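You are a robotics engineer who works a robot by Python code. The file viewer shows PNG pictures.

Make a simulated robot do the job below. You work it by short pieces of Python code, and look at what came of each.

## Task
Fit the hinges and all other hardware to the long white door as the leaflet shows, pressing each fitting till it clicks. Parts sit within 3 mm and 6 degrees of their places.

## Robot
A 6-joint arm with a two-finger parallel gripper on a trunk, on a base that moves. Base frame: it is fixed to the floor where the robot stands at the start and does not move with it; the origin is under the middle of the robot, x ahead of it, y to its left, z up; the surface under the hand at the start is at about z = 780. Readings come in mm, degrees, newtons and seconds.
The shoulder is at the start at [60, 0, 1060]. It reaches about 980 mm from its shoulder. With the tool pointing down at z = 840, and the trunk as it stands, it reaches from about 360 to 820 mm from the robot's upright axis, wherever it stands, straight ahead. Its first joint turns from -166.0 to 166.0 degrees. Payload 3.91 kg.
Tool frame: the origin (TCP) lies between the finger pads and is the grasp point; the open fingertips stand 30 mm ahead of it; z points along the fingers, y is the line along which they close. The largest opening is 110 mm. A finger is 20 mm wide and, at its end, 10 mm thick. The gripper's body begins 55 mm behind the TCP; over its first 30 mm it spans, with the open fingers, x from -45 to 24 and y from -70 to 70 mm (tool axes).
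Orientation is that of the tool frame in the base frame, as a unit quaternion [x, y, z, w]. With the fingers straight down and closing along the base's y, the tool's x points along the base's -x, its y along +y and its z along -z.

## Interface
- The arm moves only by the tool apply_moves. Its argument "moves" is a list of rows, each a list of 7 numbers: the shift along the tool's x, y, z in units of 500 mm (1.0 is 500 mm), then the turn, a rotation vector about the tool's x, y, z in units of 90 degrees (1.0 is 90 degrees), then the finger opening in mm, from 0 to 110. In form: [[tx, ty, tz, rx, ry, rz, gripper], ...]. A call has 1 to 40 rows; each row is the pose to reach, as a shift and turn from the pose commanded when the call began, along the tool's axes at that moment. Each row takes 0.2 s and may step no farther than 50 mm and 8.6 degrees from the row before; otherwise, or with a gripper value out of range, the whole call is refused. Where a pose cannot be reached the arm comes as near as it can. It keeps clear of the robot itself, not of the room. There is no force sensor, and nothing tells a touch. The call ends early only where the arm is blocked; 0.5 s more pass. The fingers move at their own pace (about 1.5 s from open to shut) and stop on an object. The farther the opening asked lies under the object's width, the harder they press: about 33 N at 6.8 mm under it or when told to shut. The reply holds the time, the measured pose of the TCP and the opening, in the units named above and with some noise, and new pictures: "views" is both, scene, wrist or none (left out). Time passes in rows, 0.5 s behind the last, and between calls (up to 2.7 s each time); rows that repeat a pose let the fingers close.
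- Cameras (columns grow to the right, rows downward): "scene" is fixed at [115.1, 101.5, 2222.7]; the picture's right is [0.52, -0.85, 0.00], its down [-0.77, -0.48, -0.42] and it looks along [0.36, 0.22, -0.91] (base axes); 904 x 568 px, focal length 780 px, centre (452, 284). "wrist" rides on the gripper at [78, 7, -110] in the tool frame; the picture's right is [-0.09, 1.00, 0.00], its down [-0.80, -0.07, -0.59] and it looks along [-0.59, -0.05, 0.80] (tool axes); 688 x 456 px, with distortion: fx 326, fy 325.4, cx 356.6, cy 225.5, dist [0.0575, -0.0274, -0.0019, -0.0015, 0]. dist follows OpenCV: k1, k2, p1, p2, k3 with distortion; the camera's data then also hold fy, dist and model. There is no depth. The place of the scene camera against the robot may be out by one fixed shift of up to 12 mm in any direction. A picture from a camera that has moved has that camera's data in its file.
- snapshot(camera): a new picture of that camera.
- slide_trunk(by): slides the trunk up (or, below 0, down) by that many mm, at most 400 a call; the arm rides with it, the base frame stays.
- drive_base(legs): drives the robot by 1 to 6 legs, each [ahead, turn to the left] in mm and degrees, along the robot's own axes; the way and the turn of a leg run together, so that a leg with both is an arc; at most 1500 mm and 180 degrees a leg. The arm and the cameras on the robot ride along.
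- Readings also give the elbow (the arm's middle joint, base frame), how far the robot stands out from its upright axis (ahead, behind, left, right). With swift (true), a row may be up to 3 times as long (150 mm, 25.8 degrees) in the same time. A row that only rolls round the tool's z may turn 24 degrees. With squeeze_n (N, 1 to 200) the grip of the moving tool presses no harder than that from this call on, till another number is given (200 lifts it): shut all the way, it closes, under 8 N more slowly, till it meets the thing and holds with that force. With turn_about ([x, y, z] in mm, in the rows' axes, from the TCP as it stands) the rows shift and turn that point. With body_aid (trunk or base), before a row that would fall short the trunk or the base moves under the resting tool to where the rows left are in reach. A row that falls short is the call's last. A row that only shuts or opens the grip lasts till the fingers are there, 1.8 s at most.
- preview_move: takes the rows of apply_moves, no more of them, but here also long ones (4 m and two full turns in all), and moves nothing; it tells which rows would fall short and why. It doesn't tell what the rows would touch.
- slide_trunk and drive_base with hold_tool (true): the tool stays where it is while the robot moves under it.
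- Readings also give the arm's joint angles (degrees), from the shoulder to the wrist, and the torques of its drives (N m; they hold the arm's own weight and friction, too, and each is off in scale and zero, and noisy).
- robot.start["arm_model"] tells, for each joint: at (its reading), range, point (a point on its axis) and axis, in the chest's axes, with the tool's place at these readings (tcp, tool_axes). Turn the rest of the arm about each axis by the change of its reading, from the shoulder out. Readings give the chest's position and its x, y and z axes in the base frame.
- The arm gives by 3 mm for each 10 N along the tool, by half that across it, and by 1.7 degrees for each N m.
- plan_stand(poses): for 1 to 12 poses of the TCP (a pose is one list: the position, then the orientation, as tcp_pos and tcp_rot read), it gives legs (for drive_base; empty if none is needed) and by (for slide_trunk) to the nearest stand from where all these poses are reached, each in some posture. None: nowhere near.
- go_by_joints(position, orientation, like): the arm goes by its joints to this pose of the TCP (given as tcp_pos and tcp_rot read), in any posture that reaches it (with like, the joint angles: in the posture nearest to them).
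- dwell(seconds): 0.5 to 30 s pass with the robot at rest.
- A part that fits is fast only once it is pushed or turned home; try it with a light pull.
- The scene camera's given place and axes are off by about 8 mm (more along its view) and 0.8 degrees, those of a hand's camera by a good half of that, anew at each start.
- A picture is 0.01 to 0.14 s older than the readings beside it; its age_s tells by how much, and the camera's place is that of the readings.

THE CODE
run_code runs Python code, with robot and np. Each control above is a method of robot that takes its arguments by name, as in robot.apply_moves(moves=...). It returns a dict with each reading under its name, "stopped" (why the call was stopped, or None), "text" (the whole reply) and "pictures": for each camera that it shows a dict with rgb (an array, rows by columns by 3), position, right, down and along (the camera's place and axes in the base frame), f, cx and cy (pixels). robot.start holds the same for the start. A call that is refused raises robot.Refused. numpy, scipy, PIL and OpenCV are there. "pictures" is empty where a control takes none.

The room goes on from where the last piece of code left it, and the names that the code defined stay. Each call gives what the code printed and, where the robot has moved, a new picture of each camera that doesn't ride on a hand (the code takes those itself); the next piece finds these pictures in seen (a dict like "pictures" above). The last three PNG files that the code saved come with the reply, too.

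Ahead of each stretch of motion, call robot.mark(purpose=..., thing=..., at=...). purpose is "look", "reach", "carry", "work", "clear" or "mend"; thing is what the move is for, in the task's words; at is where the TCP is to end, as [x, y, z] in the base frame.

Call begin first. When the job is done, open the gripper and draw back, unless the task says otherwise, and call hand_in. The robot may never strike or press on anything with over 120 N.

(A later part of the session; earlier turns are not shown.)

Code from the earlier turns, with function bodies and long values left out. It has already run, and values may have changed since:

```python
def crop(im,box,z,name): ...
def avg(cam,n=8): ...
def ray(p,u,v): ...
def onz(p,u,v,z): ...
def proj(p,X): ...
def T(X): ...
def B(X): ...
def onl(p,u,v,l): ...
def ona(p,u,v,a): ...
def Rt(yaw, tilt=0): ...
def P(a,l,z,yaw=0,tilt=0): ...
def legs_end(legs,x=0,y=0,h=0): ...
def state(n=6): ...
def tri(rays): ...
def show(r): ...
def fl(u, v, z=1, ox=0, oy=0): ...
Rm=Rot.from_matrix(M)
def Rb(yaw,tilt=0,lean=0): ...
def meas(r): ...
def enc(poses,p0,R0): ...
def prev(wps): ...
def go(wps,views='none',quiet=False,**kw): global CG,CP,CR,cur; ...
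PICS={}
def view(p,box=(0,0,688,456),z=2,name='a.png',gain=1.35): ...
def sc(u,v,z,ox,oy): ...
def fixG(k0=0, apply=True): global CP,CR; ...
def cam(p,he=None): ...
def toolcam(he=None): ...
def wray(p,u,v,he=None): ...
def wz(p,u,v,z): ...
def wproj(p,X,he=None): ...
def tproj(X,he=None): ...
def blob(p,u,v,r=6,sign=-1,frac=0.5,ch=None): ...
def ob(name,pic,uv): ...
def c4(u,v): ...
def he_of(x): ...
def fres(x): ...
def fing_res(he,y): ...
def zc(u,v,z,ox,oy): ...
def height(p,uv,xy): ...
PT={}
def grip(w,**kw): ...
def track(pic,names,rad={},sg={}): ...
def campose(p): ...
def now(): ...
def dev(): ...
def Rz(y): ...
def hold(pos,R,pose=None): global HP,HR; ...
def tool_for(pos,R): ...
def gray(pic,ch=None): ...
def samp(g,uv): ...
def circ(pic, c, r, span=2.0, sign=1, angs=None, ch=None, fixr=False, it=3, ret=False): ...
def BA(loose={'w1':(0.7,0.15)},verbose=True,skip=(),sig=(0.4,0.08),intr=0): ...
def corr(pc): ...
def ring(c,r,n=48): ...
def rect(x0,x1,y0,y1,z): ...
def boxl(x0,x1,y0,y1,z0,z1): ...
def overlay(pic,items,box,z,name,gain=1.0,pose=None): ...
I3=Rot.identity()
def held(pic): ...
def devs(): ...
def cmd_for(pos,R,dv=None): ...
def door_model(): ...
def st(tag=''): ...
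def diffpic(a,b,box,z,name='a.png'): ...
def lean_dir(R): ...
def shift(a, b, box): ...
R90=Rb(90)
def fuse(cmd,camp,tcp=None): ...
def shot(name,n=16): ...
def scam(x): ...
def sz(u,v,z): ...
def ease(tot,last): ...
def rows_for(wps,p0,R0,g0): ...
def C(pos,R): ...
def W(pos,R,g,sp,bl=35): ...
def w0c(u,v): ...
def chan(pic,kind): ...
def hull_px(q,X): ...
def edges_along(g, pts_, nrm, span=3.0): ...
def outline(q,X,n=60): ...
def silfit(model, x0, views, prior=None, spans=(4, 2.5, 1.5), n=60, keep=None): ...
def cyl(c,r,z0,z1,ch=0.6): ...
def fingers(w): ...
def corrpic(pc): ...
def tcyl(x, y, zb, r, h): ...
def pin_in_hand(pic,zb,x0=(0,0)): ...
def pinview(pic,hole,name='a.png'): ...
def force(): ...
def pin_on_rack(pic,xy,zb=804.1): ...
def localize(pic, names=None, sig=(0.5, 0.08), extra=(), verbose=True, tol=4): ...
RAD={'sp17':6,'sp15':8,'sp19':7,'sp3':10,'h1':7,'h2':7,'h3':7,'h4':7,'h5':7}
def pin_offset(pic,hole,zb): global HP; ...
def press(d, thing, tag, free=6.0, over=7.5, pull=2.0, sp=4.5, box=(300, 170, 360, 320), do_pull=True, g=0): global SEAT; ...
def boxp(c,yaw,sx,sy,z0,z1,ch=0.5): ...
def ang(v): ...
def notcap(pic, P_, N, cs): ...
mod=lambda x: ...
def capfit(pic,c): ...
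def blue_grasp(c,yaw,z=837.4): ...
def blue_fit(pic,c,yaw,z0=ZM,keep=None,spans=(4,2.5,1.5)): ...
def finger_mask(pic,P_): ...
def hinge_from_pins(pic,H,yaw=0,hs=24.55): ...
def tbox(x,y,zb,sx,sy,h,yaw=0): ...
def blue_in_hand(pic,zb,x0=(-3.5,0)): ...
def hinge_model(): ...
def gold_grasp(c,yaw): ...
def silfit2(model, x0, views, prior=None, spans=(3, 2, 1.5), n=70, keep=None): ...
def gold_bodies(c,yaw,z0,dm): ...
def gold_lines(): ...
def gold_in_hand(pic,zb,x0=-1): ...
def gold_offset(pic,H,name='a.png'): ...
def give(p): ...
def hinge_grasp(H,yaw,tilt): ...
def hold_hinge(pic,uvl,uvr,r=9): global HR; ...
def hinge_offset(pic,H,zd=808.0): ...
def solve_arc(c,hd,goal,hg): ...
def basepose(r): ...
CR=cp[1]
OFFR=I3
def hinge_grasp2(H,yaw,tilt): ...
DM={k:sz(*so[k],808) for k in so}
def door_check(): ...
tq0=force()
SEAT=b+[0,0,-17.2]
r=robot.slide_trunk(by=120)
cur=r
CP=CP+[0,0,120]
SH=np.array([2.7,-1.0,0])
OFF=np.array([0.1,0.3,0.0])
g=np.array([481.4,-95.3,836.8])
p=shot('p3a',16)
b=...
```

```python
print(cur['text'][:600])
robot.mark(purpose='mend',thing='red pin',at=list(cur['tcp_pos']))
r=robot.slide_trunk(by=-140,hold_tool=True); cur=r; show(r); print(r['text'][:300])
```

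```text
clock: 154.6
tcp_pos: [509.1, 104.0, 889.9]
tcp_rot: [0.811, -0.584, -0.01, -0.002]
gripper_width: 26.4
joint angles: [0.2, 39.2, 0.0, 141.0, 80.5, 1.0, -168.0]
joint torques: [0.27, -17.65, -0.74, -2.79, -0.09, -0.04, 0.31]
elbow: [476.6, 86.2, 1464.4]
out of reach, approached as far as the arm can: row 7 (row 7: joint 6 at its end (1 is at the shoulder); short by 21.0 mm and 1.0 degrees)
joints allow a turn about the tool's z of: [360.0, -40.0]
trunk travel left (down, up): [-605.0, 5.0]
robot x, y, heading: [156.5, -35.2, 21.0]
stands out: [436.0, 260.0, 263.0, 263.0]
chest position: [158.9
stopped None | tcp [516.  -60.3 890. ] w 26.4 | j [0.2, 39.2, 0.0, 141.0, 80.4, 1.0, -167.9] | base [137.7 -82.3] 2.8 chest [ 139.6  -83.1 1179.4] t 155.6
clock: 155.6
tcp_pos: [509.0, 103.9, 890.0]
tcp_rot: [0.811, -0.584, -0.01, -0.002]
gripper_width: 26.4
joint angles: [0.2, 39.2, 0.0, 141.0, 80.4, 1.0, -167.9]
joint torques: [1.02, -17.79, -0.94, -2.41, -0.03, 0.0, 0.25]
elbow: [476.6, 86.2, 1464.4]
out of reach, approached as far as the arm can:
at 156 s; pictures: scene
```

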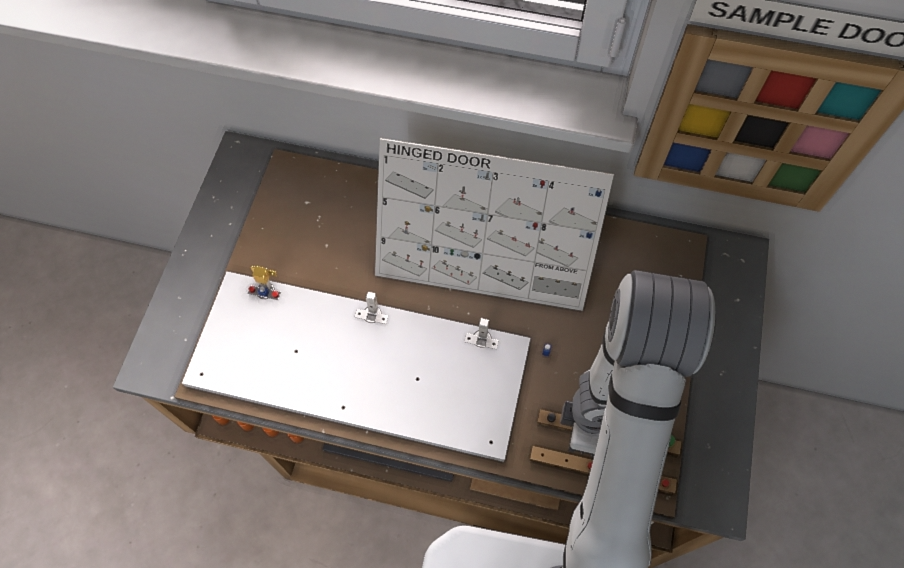

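```python
print(r['text'])
print(robot.preview_move(moves=[[0,0,0,0,0,0,26]])['text'])
po=rows_for([W((505,-70,885),R90,26,48,25),W(g+[0,0,22],R90,26,18)],PICS['cC4']['cmd'][0],PICS['cC4']['cmd'][1],32)
for i,q in enumerate(po): print(i+1,q[0],(q[1]*R90.inv()).as_rotvec(degrees=True))
```

```text
clock: 155.6
tcp_pos: [509.0, 103.9, 890.0]
tcp_rot: [0.811, -0.584, -0.01, -0.002]
gripper_width: 26.4
joint angles: [0.2, 39.2, 0.0, 141.0, 80.4, 1.0, -167.9]
joint torques: [1.02, -17.79, -0.94, -2.41, -0.03, 0.0, 0.25]
elbow: [476.6, 86.2, 1464.4]
out of reach, approached as far as the arm can: row 1
trunk travel left (down, up): [-602.0, 8.0]
robot x, y, heading: [156.5, -35.2, 21.0]
stands out: [435.0, 260.0, 263.0, 263.0]
chest position: [158.6, -35.3, 1179.4]
chest axes: [[0.9327, 0.3606, -0.0001], [-0.3606, 0.9327, 0.0], [0.0001, 0.0001, 1.0]]
every row is in reach
1 [666.2 127.6 976.3] [18.3  0.  -0. ]
2 [637.9  93.  960.3] [15.1  0.  -0. ]
3 [609.7  58.3 944.3] [11.9  0.  -0. ]
4 [581.4  23.6 928.3] [ 8.7  0.  -0. ]
5 [553.2 -11.1 912.3] [ 5.5  0.  -0. ]
6 [524.9 -45.8 896.3] [ 2.3  0.  -0. ]
7 [501.7 -73.5 880.7] [ 0.2  0.  -0. ]
8 [490.5 -85.7 869. ] [0. 0. 0.]
9 [484.7 -92.  862.6] [0. 0. 0.]
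10 [482.1 -94.8 859.7] [0. 0. 0.]
11 [481.3 -95.6 858.8] [0. 0. 0.]
at 156 s; pictures: scene
```

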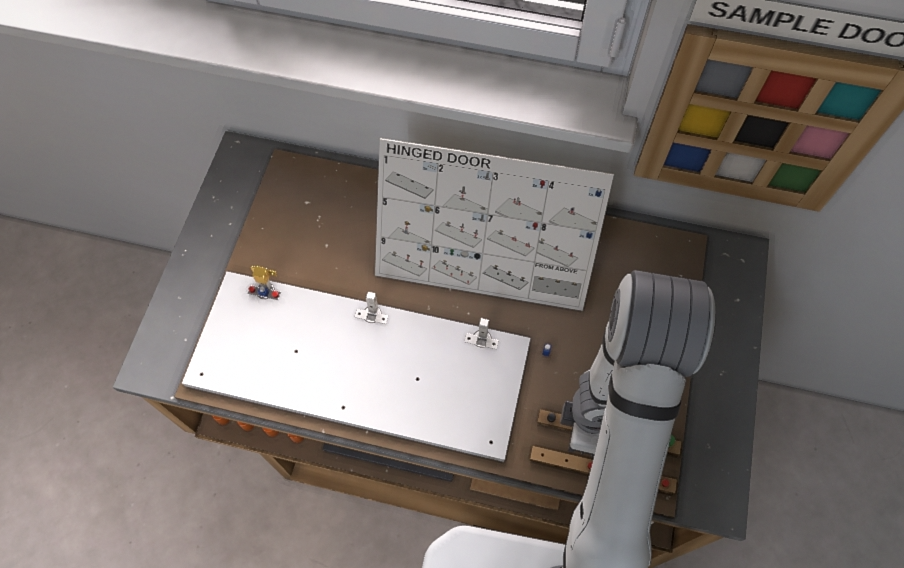

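```python
def reinit():
    global CP,CR,OFF,OFFR
    cp=now(); CP=(cp[0]+meas(cur)[0])/2; CR=cp[1]; OFF=np.zeros(3); OFFR=I3
_go=go
def go(wps,**kw):
    r=_go(wps,**kw)
    if 'out of reach' in r['text']:
        print('SHORT:',[l for l in r['text'].split('\n') if 'out of reach' in l]); reinit(); raise RuntimeError('fell short')
    return r
reinit()
wps=[W((560,-75,1025),R90,26,35)]; prev(wps)
robot.mark(purpose='mend',thing='red pin',at=list(B([490,-78,885])))
go(wps)
r=robot.slide_trunk(by=-140); cur=r; show(r)
r=robot.drive_base(legs=[[-72,0]]); cur=r; show(r); print(basepose(r))
reinit(); print(CP,(CR*R90.inv()).as_rotvec(degrees=True))
p=shot('p3a',16); view(p,gain=1.0)
```

```text
7 would fall short: row 1, 2 (row 1: the arm can't take that pose from this posture; short by 14.0 mm and 0.0 degrees; another posture of the arm reaches the last pose; with body_aid the robot looks for a place from which the rows are in reach)
cmd [ 560.  -75. 1025.] dev [-44.65, 14.72, -132.8] rot [1.01, 0.17, 0.19] w 26.4 j [0.2, 38.7, 0.0, 141.2, 77.9, 1.1, -165.4] t 156.1
SHORT: ["out of reach, approached as far as the arm can: row 1 (row 1: the arm can't take that pose from this posture; short by 13.0 mm and 0.0 degrees)"]
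Traceback (most recent call last):
  File "code95", line 14, in <module>
    go(wps)
    ~~^^^^^
  File "code95", line 9, in go
    print('SHORT:',[l for l in r['text'].split('\n') if 'out of reach' in l]); reinit(); raise RuntimeError('fell short')
                                                                                         ^^^^^^^^^^^^^^^^^^^^^^^^^^^^^^^^
RuntimeError: fell short
at 156 s; pictures: scene
```

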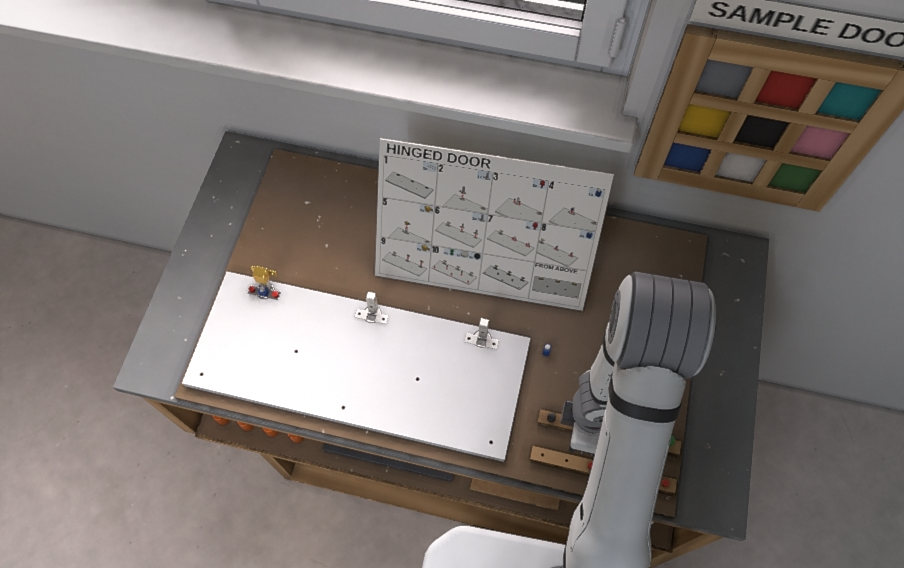

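```python
pos=B([560,-75,1025]); qn=(Rm*R90).as_quat()
robot.mark(purpose='mend',thing='red pin',at=list(pos))
r=robot.go_by_joints(position=list(map(float,pos)),orientation=list(map(float,qn)),like=[2,20,0,138,0,22,-89]); cur=r; show(r)
assert abs(T(r['tcp_pos'])[2]-1025)<10 and abs(r['joint angles'][4])<10
robot.mark(purpose='reach',thing='red pin',at=list(B([488,-78,885])))
r=robot.slide_trunk(by=-140); cur=r; show(r)
r=robot.drive_base(legs=[[-72,0]]); cur=r; show(r); print(basepose(r))
reinit(); print(CP,(CR*R90.inv()).as_rotvec(degrees=True))
p=shot('p3a',16); view(p,gain=1.0)
```

```text
stopped None | tcp [ 560.3  -74.5 1027. ] w 26.4 | j [2.1, 18.5, 0.0, 135.1, -0.3, 26.3, -88.9] | base [137.7 -82.3] 2.8 chest [ 139.7  -83.1 1179.4] t 158.5
stopped None | tcp [560.8 -75.4 886.1] w 26.4 | j [2.2, 18.6, 0.0, 135.1, -0.3, 26.3, -89.0] | base [137.7 -82.3] 2.8 chest [ 139.   -82.5 1039.3] t 160.8
stopped None | tcp [486.7 -79.1 887.7] w 26.4 | j [2.2, 18.6, 0.0, 135.1, -0.3, 26.3, -89.0] | base [ 66.1 -83.8] 2.8 chest [  65.   -85.4 1038. ] t 162.1
(array([  65. ,  -85.4, 1038. ]), np.float64(2.9428173953321277))
[485.5 -78.9 886.5] [-0.1 -0.1 -0. ]
at 162 s; pictures: scene, a.png
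```

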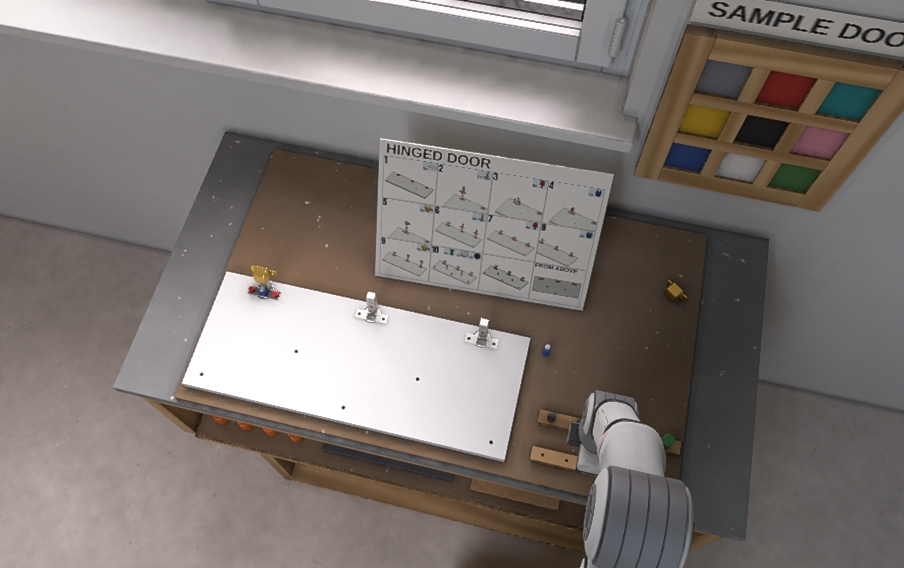

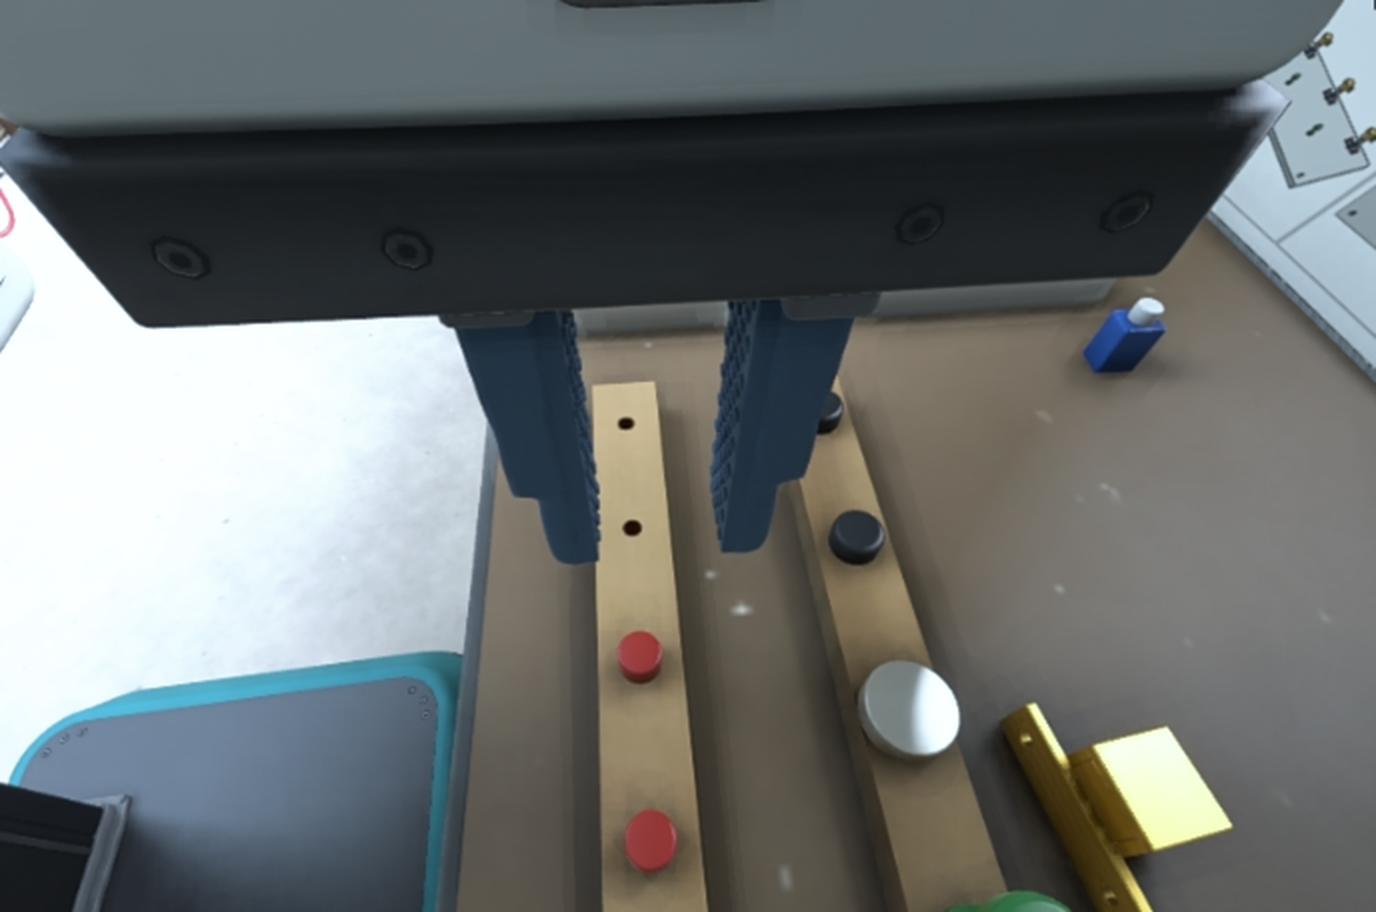

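```python
_campose,_meas=campose,meas
SH=np.zeros(3)
def campose(p): t,R=_campose(p); return t-SH,R
def meas(r): t,R=_meas(r); return t-SH,R
PT['r1']=np.array([479.1,-6.6,804.1]); PT['r2']=np.array([478.9,-50.5,804.1]); RAD['r1']=RAD['r2']=5
p=PICS['p3a']; localize('p3a',['sp16','sp17','sp19','sp20','sp18','r1','r2'],sig=(4,0.08),tol=9)
SH=p['prior'][0]-p['meas'][0]; SH[2]=0; print(SH); CP=CP-SH
p['prior']=(p['prior'][0]-SH,p['prior'][1]); localize('p3a',['sp16','sp17','sp19','sp20','sp18','r1','r2'],sig=(1,0.08))
x3=pin_on_rack('p3a',[478.8,-94.4]); x4=pin_on_rack('p3a',[478.8,-138.4]); print(x3,x4)
```

```text
p3a loc [-0.27, -0.1, -1.05, 0.02, 0.04, -0.02] ['sp16', 'sp17', 'sp19', 'sp20', 'sp18', 'r1', 'r2'] res [0.0, 0.1, 0.4, 0.3, 6.1, 0.3, 0.1] tcp [485.27, -78.99, 885.47]
[0.3 0.1 0. ]
p3a loc [0.04, 0.07, -1.13, -0.01, 0.05, -0.05] ['sp16', 'sp17', 'sp19', 'sp20', 'r1', 'r2'] res [0.1, 0.1, 0.2, 0.1, 0.2, 0.2] tcp [485.31, -78.92, 885.39]
(array([478.9, -94.7]), 0.16424785691874555) (array([ 478.7, -138.6]), 0.3213002253166337)
at 162 s; pictures: none, as the robot has not moved
```

```python
OFF=np.array([0,0,-0.7])
RACKPT=['sp16','sp17','sp19','sp20','r1','r2']
for k in ('h1','h2','h4','h5'): PT[k]=DM[k].copy()
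PT['h2']=np.array([562.0,250.0,808]); PT['h5']=np.array([477.2,90.0,808])
DOORPT=['h1','h2','h3','h4','sp13','sp15','sp3']
def pick_pin(xy,tag,via):
    g=np.array([xy[0],xy[1],836.8])
    robot.mark(purpose='reach',thing='red pin',at=list(B(g)))
    go(via+[W(g+[0,0,14],R90,24,16,6),W(g,R90,24,8)],quiet=True)
    p=shot(tag+'b',10); x,e=pin_on_rack(tag+'b',xy); off=x-p['meas'][0][:2]; print('pin off centre',off,round(e,2),'give',give(p))
    assert np.abs(off).max()<2.5 and e<0.5
    grip(0,quiet=True); p=shot(tag+'c',12); localize(tag+'c',RACKPT,tol=3)
    zb=p['meas'][0][2]-804.1; print('w',cur['gripper_width'],'zb',round(zb,2)); assert 9<cur['gripper_width']<12
    return zb
def carry_pin(hole,left,tag):
    robot.mark(purpose='carry',thing='red pin',at=list(B(hole+[0,0,33])))
    if left: wps=[(CP+[0,0,38],CR,0,12,12),W(hole+[-22,-60,105],R90,0,48,30),W(hole+[-2,2,102],R90,0,25,12),W(hole+[0,0,54],R90,0,18)]
    else: wps=[(CP+[0,0,38],CR,0,12,12),W(hole+[-25,-55,82],R90,0,48),W(hole+[0,0,54],R90,0,22)]
    go(wps,quiet=True); p=shot(tag+'d',20); print('give',give(p),cur['joint angles']); localize(tag+'d',DOORPT,tol=5)
zb=pick_pin(x3[0],'p3',[])
hole=np.array([664.0,345.2,810.]); carry_pin(hole,False,'p3')
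d=pin_offset('p3d',hole,zb); print(d); view('p3d',name='b.png',gain=1.0)
```

```text
pin off centre [ 0.2 -0. ] 0.22 give [ 0.1  0.6 -0.9]
p3c loc [-0.27, 0.06, -0.59, 0.0, 0.04, -0.0] ['sp16', 'sp17', 'sp20', 'r2'] res [1.9, 0.2, 0.3, 0.4] tcp [478.47, -94.42, 836.0]
w 10.7 zb 31.9
give [ 0.   1.4 -0.8] [-35.6, 56.3, 0.0, 65.2, -0.1, 58.5, -51.4]
p3d loc [0.0, 0.0, 0.0, 0.0, 0.0, 0.0] [] res [] tcp [664.02, 345.77, 863.68]
in hand [-0.45, 0.26, 31.9] 0.14 pin [663.77, 346.17, 831.78] hole [665.05, 344.7, 809.0] 3.1 0.07
pin bottom [663.77, 346.17, 831.78]
[  1.3  -1.5 -21.8]
at 169 s; pictures: scene, a.png, b.png
```

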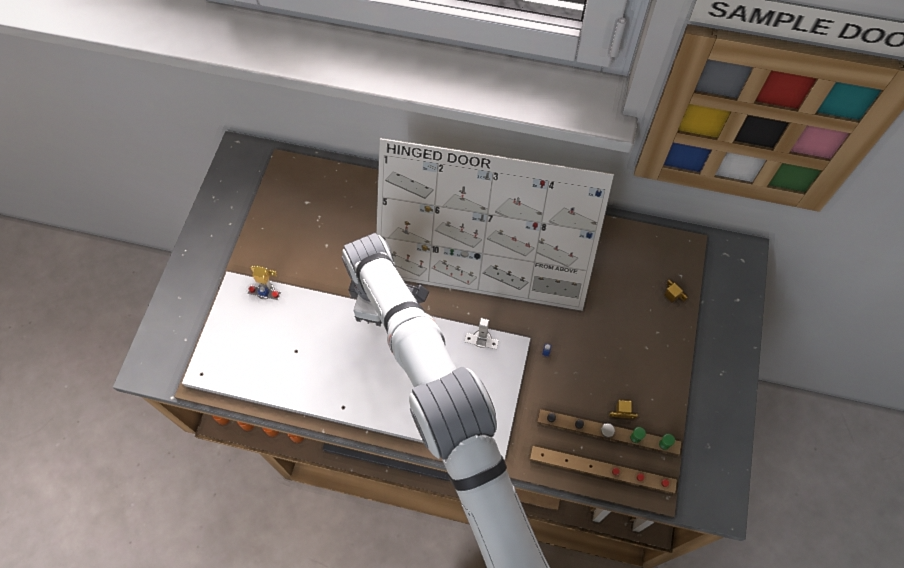

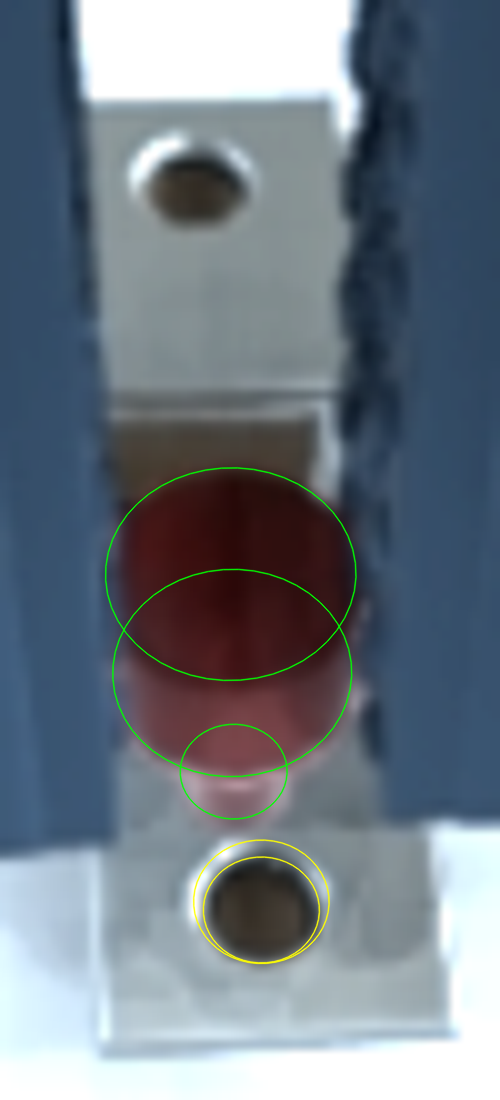

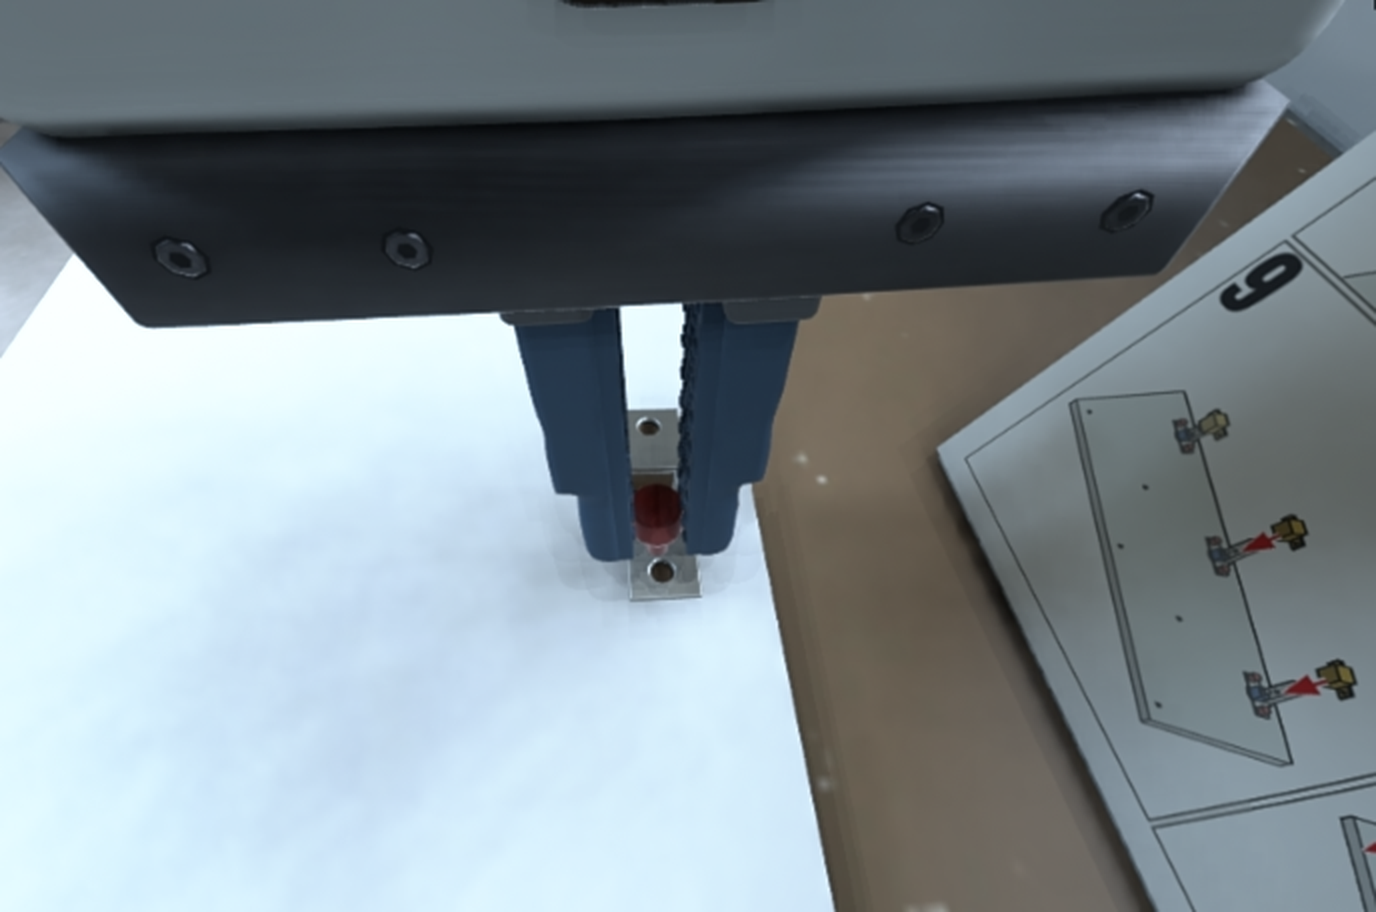

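```python
def spacing(pic,hole):
    a_=circ(pic,[hole[0],hole[1],809],3.05,1.5,angs=np.arange(150,391,6))[0]; b_=circ(pic,a_+[0,49.3,0],3.0,1.5)[0]; return round(float(np.linalg.norm(a_-b_)),2),b_
print(spacing('p3d',hole+[1,-.5,0]))
press(np.array([1.15,-1.4,-21.8]),'red pin','p3')
print(shift('p3_press','p3_pull',(313,178,333,200)),shift('p3_press','p3_pull',(590,230,660,290)))
```

```text
(49.62, array([664.9, 394.3, 809. ]))
press: give 6.5 of 7.5 torque [8.8 3.4] w 10.6 lat [0.2 0.3]
pull: give -3.6 of -2.0 torque [-4.6 -2.4] t 172.3
[-0.  -0.5] [ 1.7 -1.1]
at 172 s; pictures: scene, a.png
```

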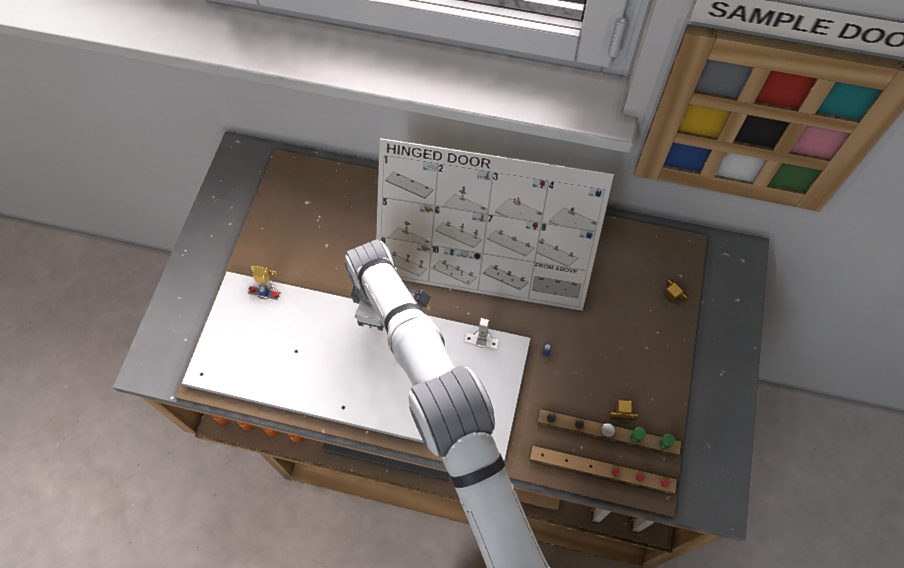

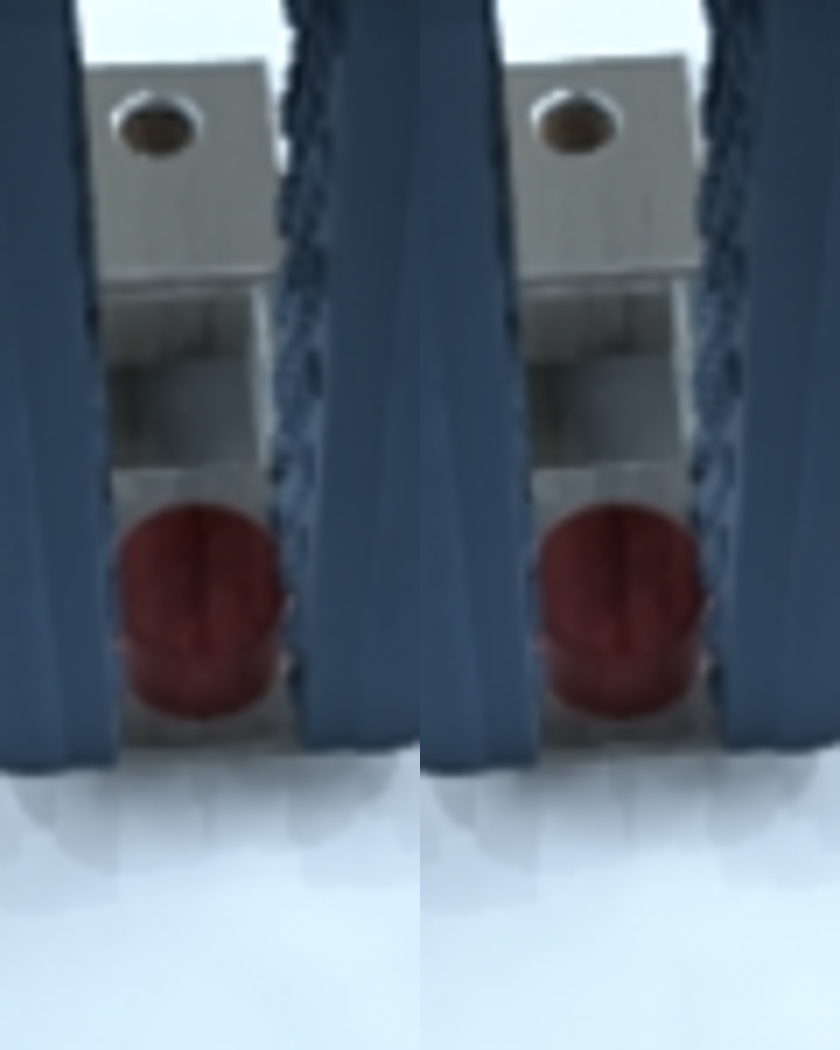

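```python
def press(d,thing,tag,free=6.0,over=7.5,pull=1.8,sp=4.5,box=(300,170,360,320),do_pull=True,g=0):
    global SEAT
    tq0=force(); b=CP+[d[0],d[1],0]; SEAT=b+[0,0,d[2]]; dn=lean_dir(CR)
    robot.mark(purpose='work',thing=thing,at=list(B(SEAT+OFF)))
    go([(b+[0,0,-free*0.6],CR,g,sp,1),(SEAT,CR,g,sp,1),(SEAT+dn*over,CR,g,3.5)],quiet=True)
    p=shot(tag+'_press',12); gv=give(p)
    print('press: give',gv,'of',over,'torque',force()-tq0,'w',cur['gripper_width'])
    if gv[2]>over+2.0 or gv[2]<over-4 or not do_pull:
        view(p,box,6); print('NOT PULLED'); return False
    go([(SEAT+[0,0,pull+0.3*(gv[2]-over)],CR,g,5)],quiet=True)
    p=shot(tag+'_pull',12); print('pull: give',give(p),'of',-pull,'torque',force()-tq0,'t',cur['clock'])
    diffpic(tag+'_press',tag+'_pull',box,7); return True
def leave_pin(left):
    robot.mark(purpose='clear',thing='red pin',at=list(B(CP+[0,0,40])))
    grip(24,quiet=True)
    return [(CP+[-2,2,70],CR,24,22,14)] if left else [(CP+[0,-3,42],CR,24,20,18)]
via=leave_pin(False)
zb=pick_pin(x4[0],'p4',via+[W((490,-115,885),R90,24,48,25)])
hole=np.array([664.9,394.2,810.]); carry_pin(hole-[1,1,0],True,'p4')
d=pin_offset('p4d',hole,zb); print(d); view('p4d',(230,170,430,420),4,name='b.png',gain=1.0)
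```

```text
pin off centre [0.9 0.1] 0.23 give [-0.2 -0.1  1.3]
p4c loc [-0.47, 0.28, -0.15, 0.0, 0.08, -0.03] ['sp17', 'sp20'] res [1.3, 0.9] tcp [478.29, -138.33, 837.0]
w 10.4 zb 32.9
give [ 1.6  0.7 -1. ] [-38.6, 61.9, 0.0, 53.6, -0.1, 64.6, -48.5]
p4d loc [-0.34, 0.57, -0.08, 0.0, 0.12, -0.03] ['h1', 'sp15'] res [0.4, 0.4] tcp [664.18, 394.06, 863.54]
in hand [0.05, 0.15, 32.9] 0.16 pin [663.93, 393.94, 830.65] hole [664.43, 393.41, 809.0] 3.11 0.03
pin bottom [663.93, 393.94, 830.65]
[  0.5  -0.5 -20.6]
at 183 s; pictures: scene, a.png, b.png
```

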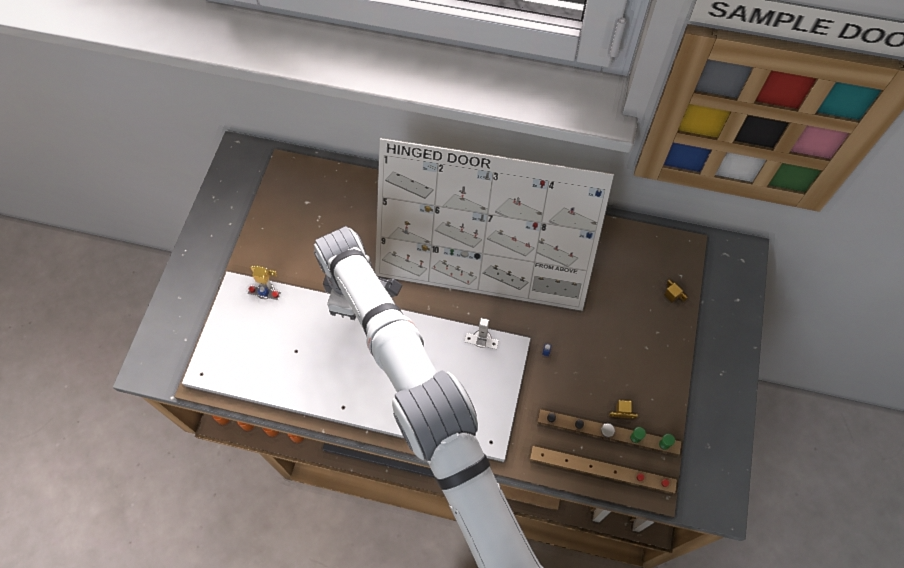

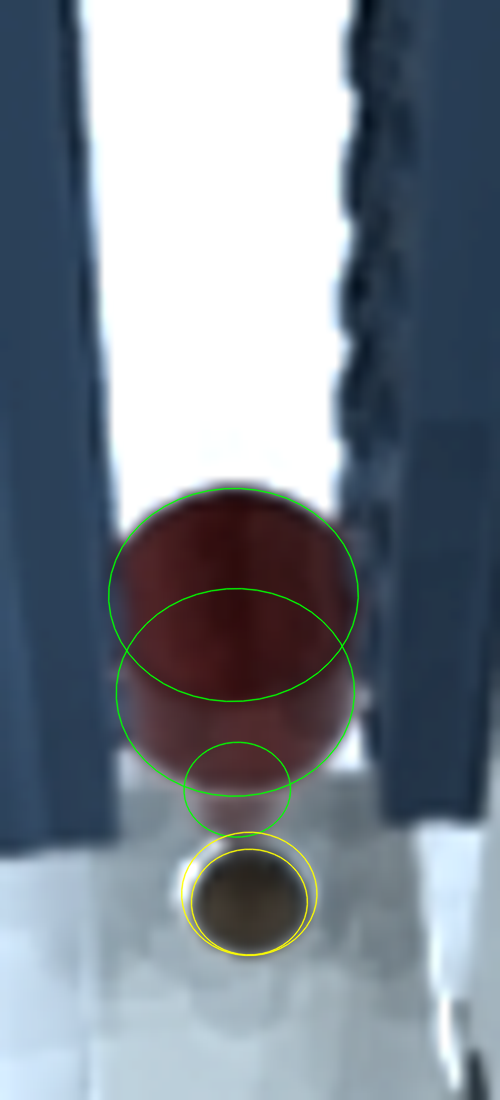

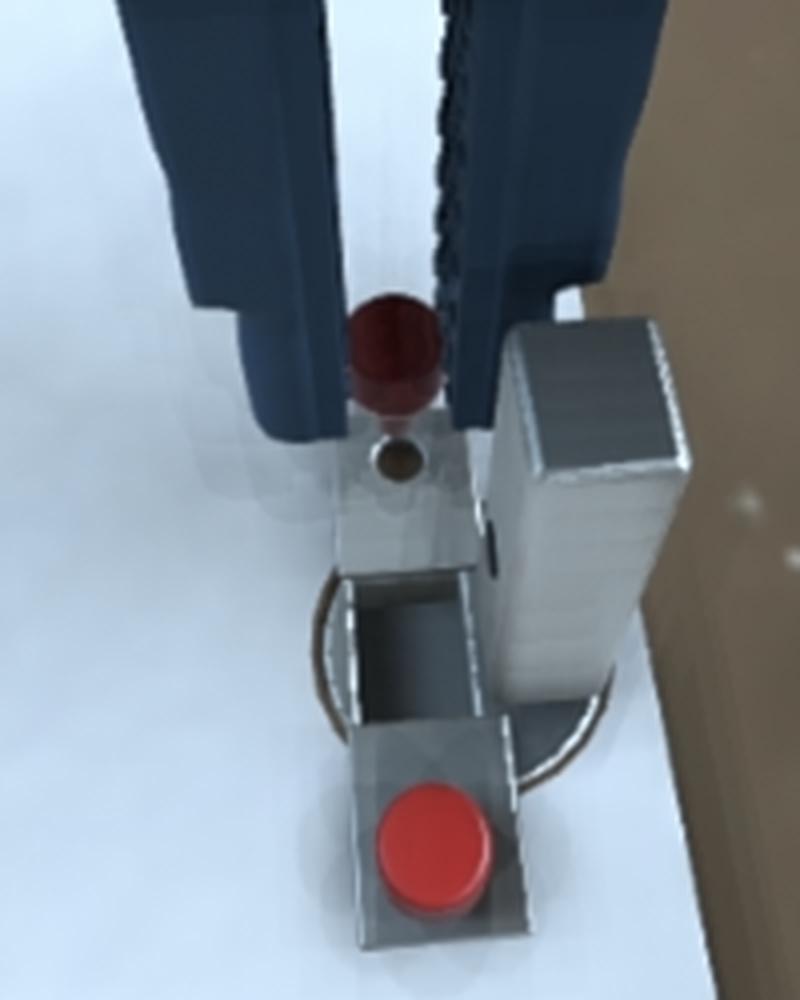

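```python
press(np.array([0.5,-0.5,-20.4]),'red pin','p4')
print(shift('p4_press','p4_pull',(300,330,350,400)))
for k in ('p3b','p3c','p4b','p4c'): pass
x5=pin_on_rack('p4b',[478.6,-182.4]); print(x5)
```

```text
press: give [0.6 1.  6.4] of 7.5 torque [8.  3.9] w 10.3
pull: give [ 0.6  1.1 -2.5] of -1.8 torque [-2.3 -0. ] t 185.8
[0.1 0. ]
(array([ 479.3, -182.6]), 0.5249261322145173)
at 186 s; pictures: scene, a.png
```

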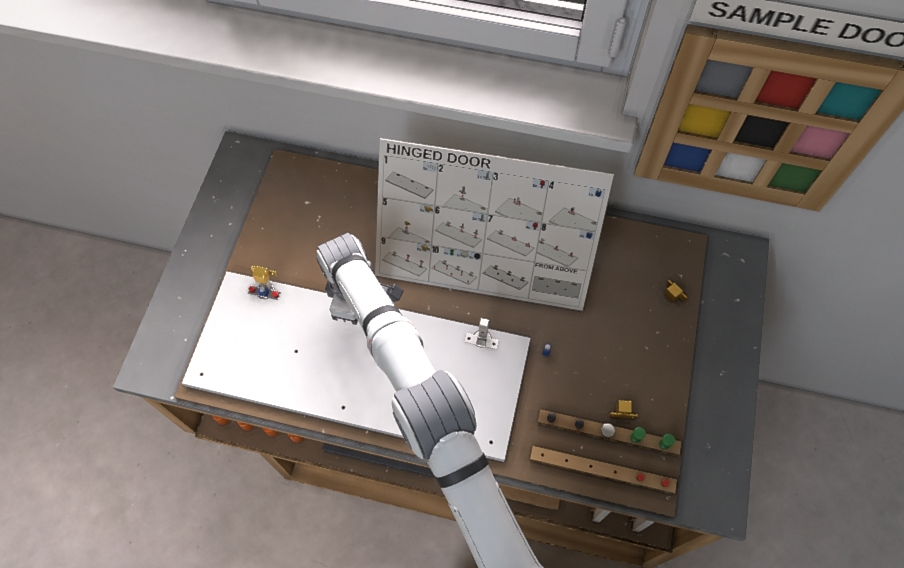

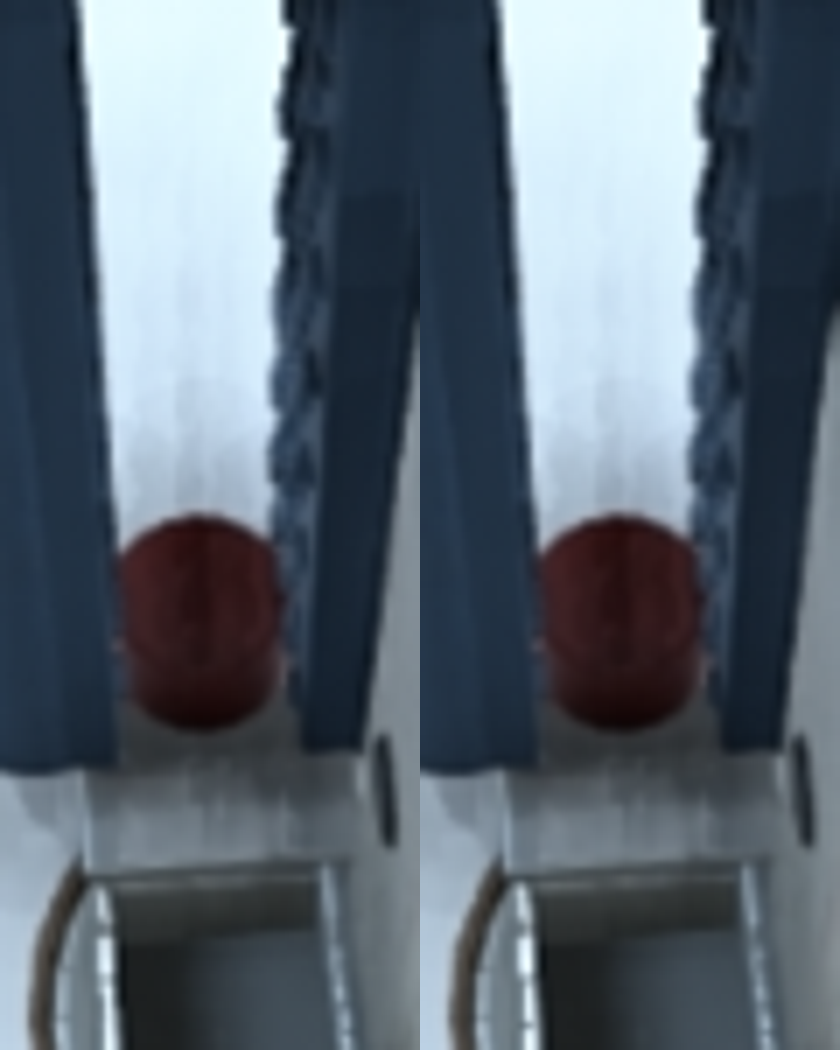

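```python
via=leave_pin(True)
zb=pick_pin([479.0,-182.6],'p5',via+[W((486,-160,890),R90,24,48,25)])
hole=np.array([663.6,125.4,810.]); carry_pin(hole,False,'p5')
d=pin_offset('p5d',hole,zb); print(d,spacing('p5d',hole)); view('p5d',name='b.png',gain=1.0)
x6=pin_on_rack('p5b',[478.6,-226.5]); print(x6)
```

```text
pin off centre [-0.3  0.1] 0.31 give [1.2 0.5 0.5]
p5c loc [0.0, 0.0, 0.0, 0.0, 0.0, 0.0] [] res [] tcp [479.52, -182.43, 836.93]
w 10.4 zb 32.83
give [-0.2 -1.2 -1.5] [-18.2, 41.9, 0.0, 94.7, 0.0, 43.4, -69.0]
p5d loc [0.0, 0.0, 0.0, 0.0, 0.0, 0.0] [] res [] tcp [663.52, 124.91, 863.39]
in hand [-0.77, 0.14, 32.83] 0.11 pin [663.36, 125.7, 830.56] hole [665.29, 124.95, 809.0] 3.05 0.03
pin bottom [663.36, 125.7, 830.56]
[  1.9  -0.7 -20.6] (49.36, array([665.4, 174.3, 809. ]))
(array([ 479. , -226.5]), 0.43575508158044585)
at 196 s; pictures: scene, a.png, b.png
```

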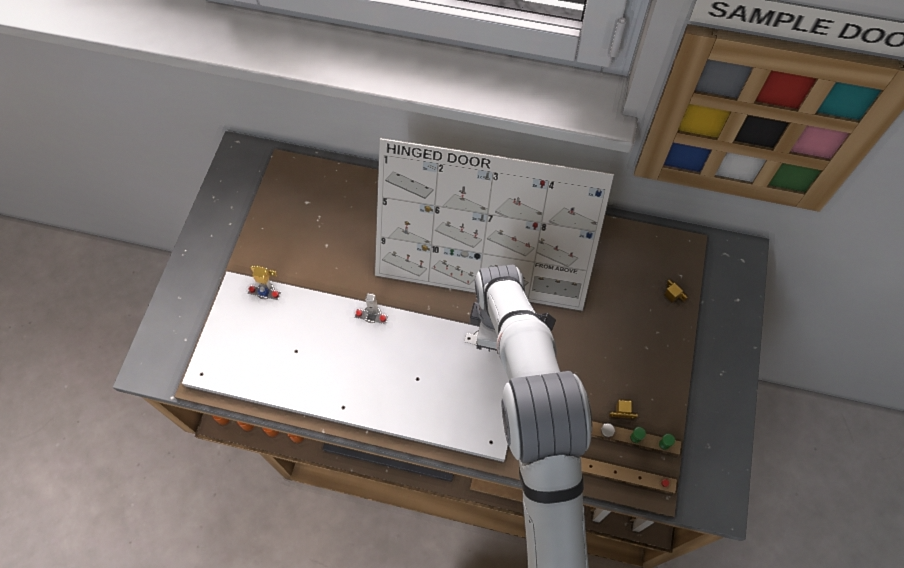

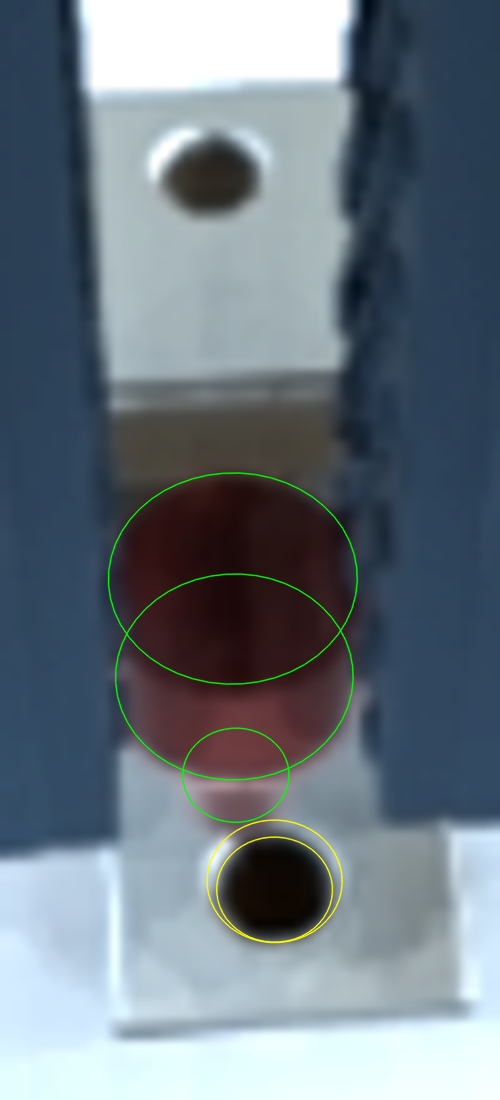

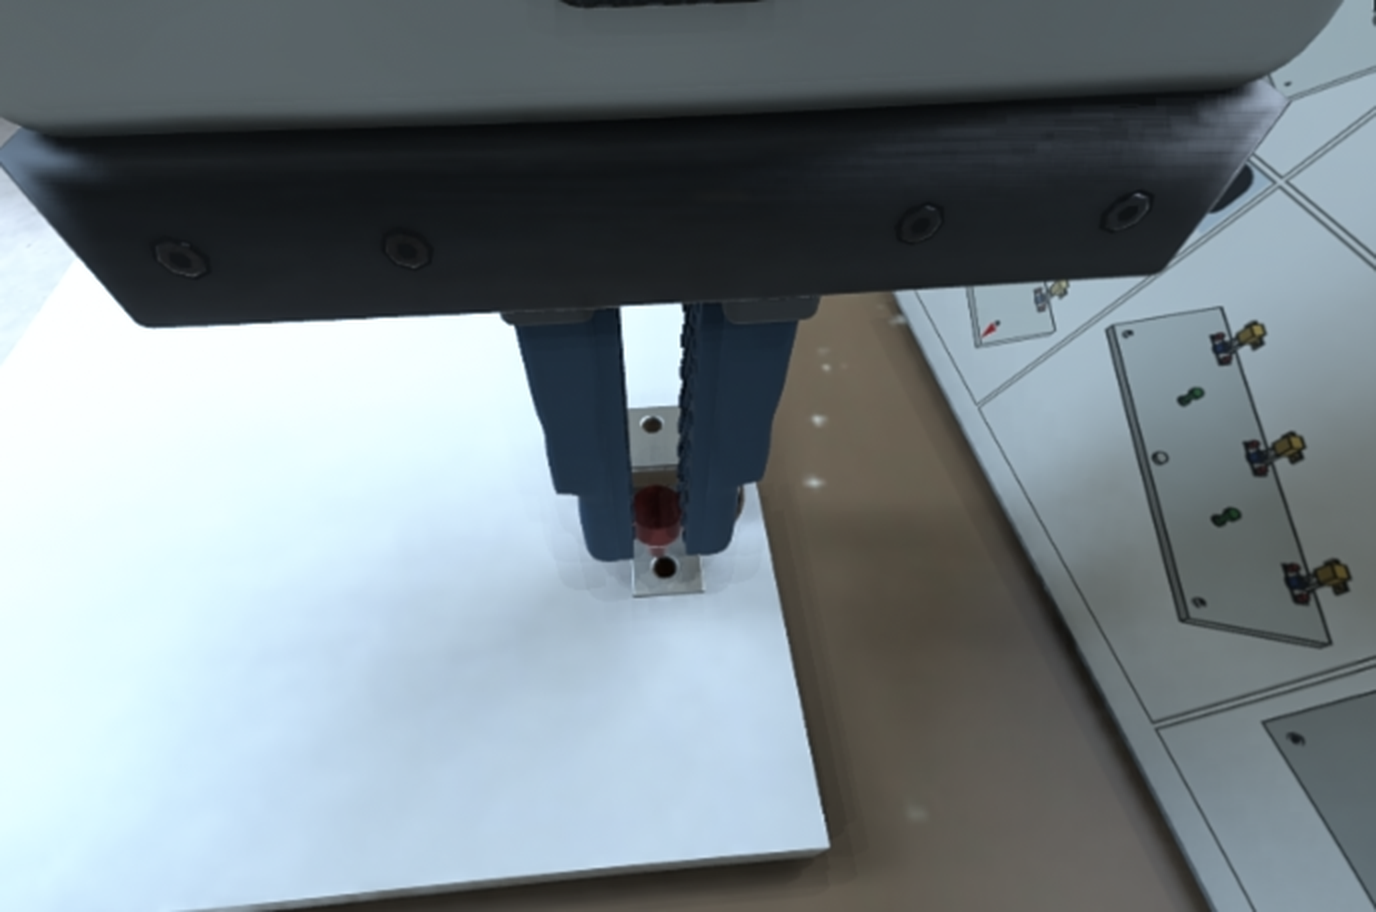

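```python
press(np.array([1.8,-0.7,-20.6]),'red pin','p5')
print(shift('p5_press','p5_pull',(313,178,333,200)))
```

```text
press: give [-0.7  0.4  5.6] of 7.5 torque [7.3 3.3] w 10.3
pull: give [-0.4  0.4 -3.1] of -1.8 torque [-3.2 -0.5] t 199.2
[ 0.  -0.1]
at 199 s; pictures: scene, a.png
```

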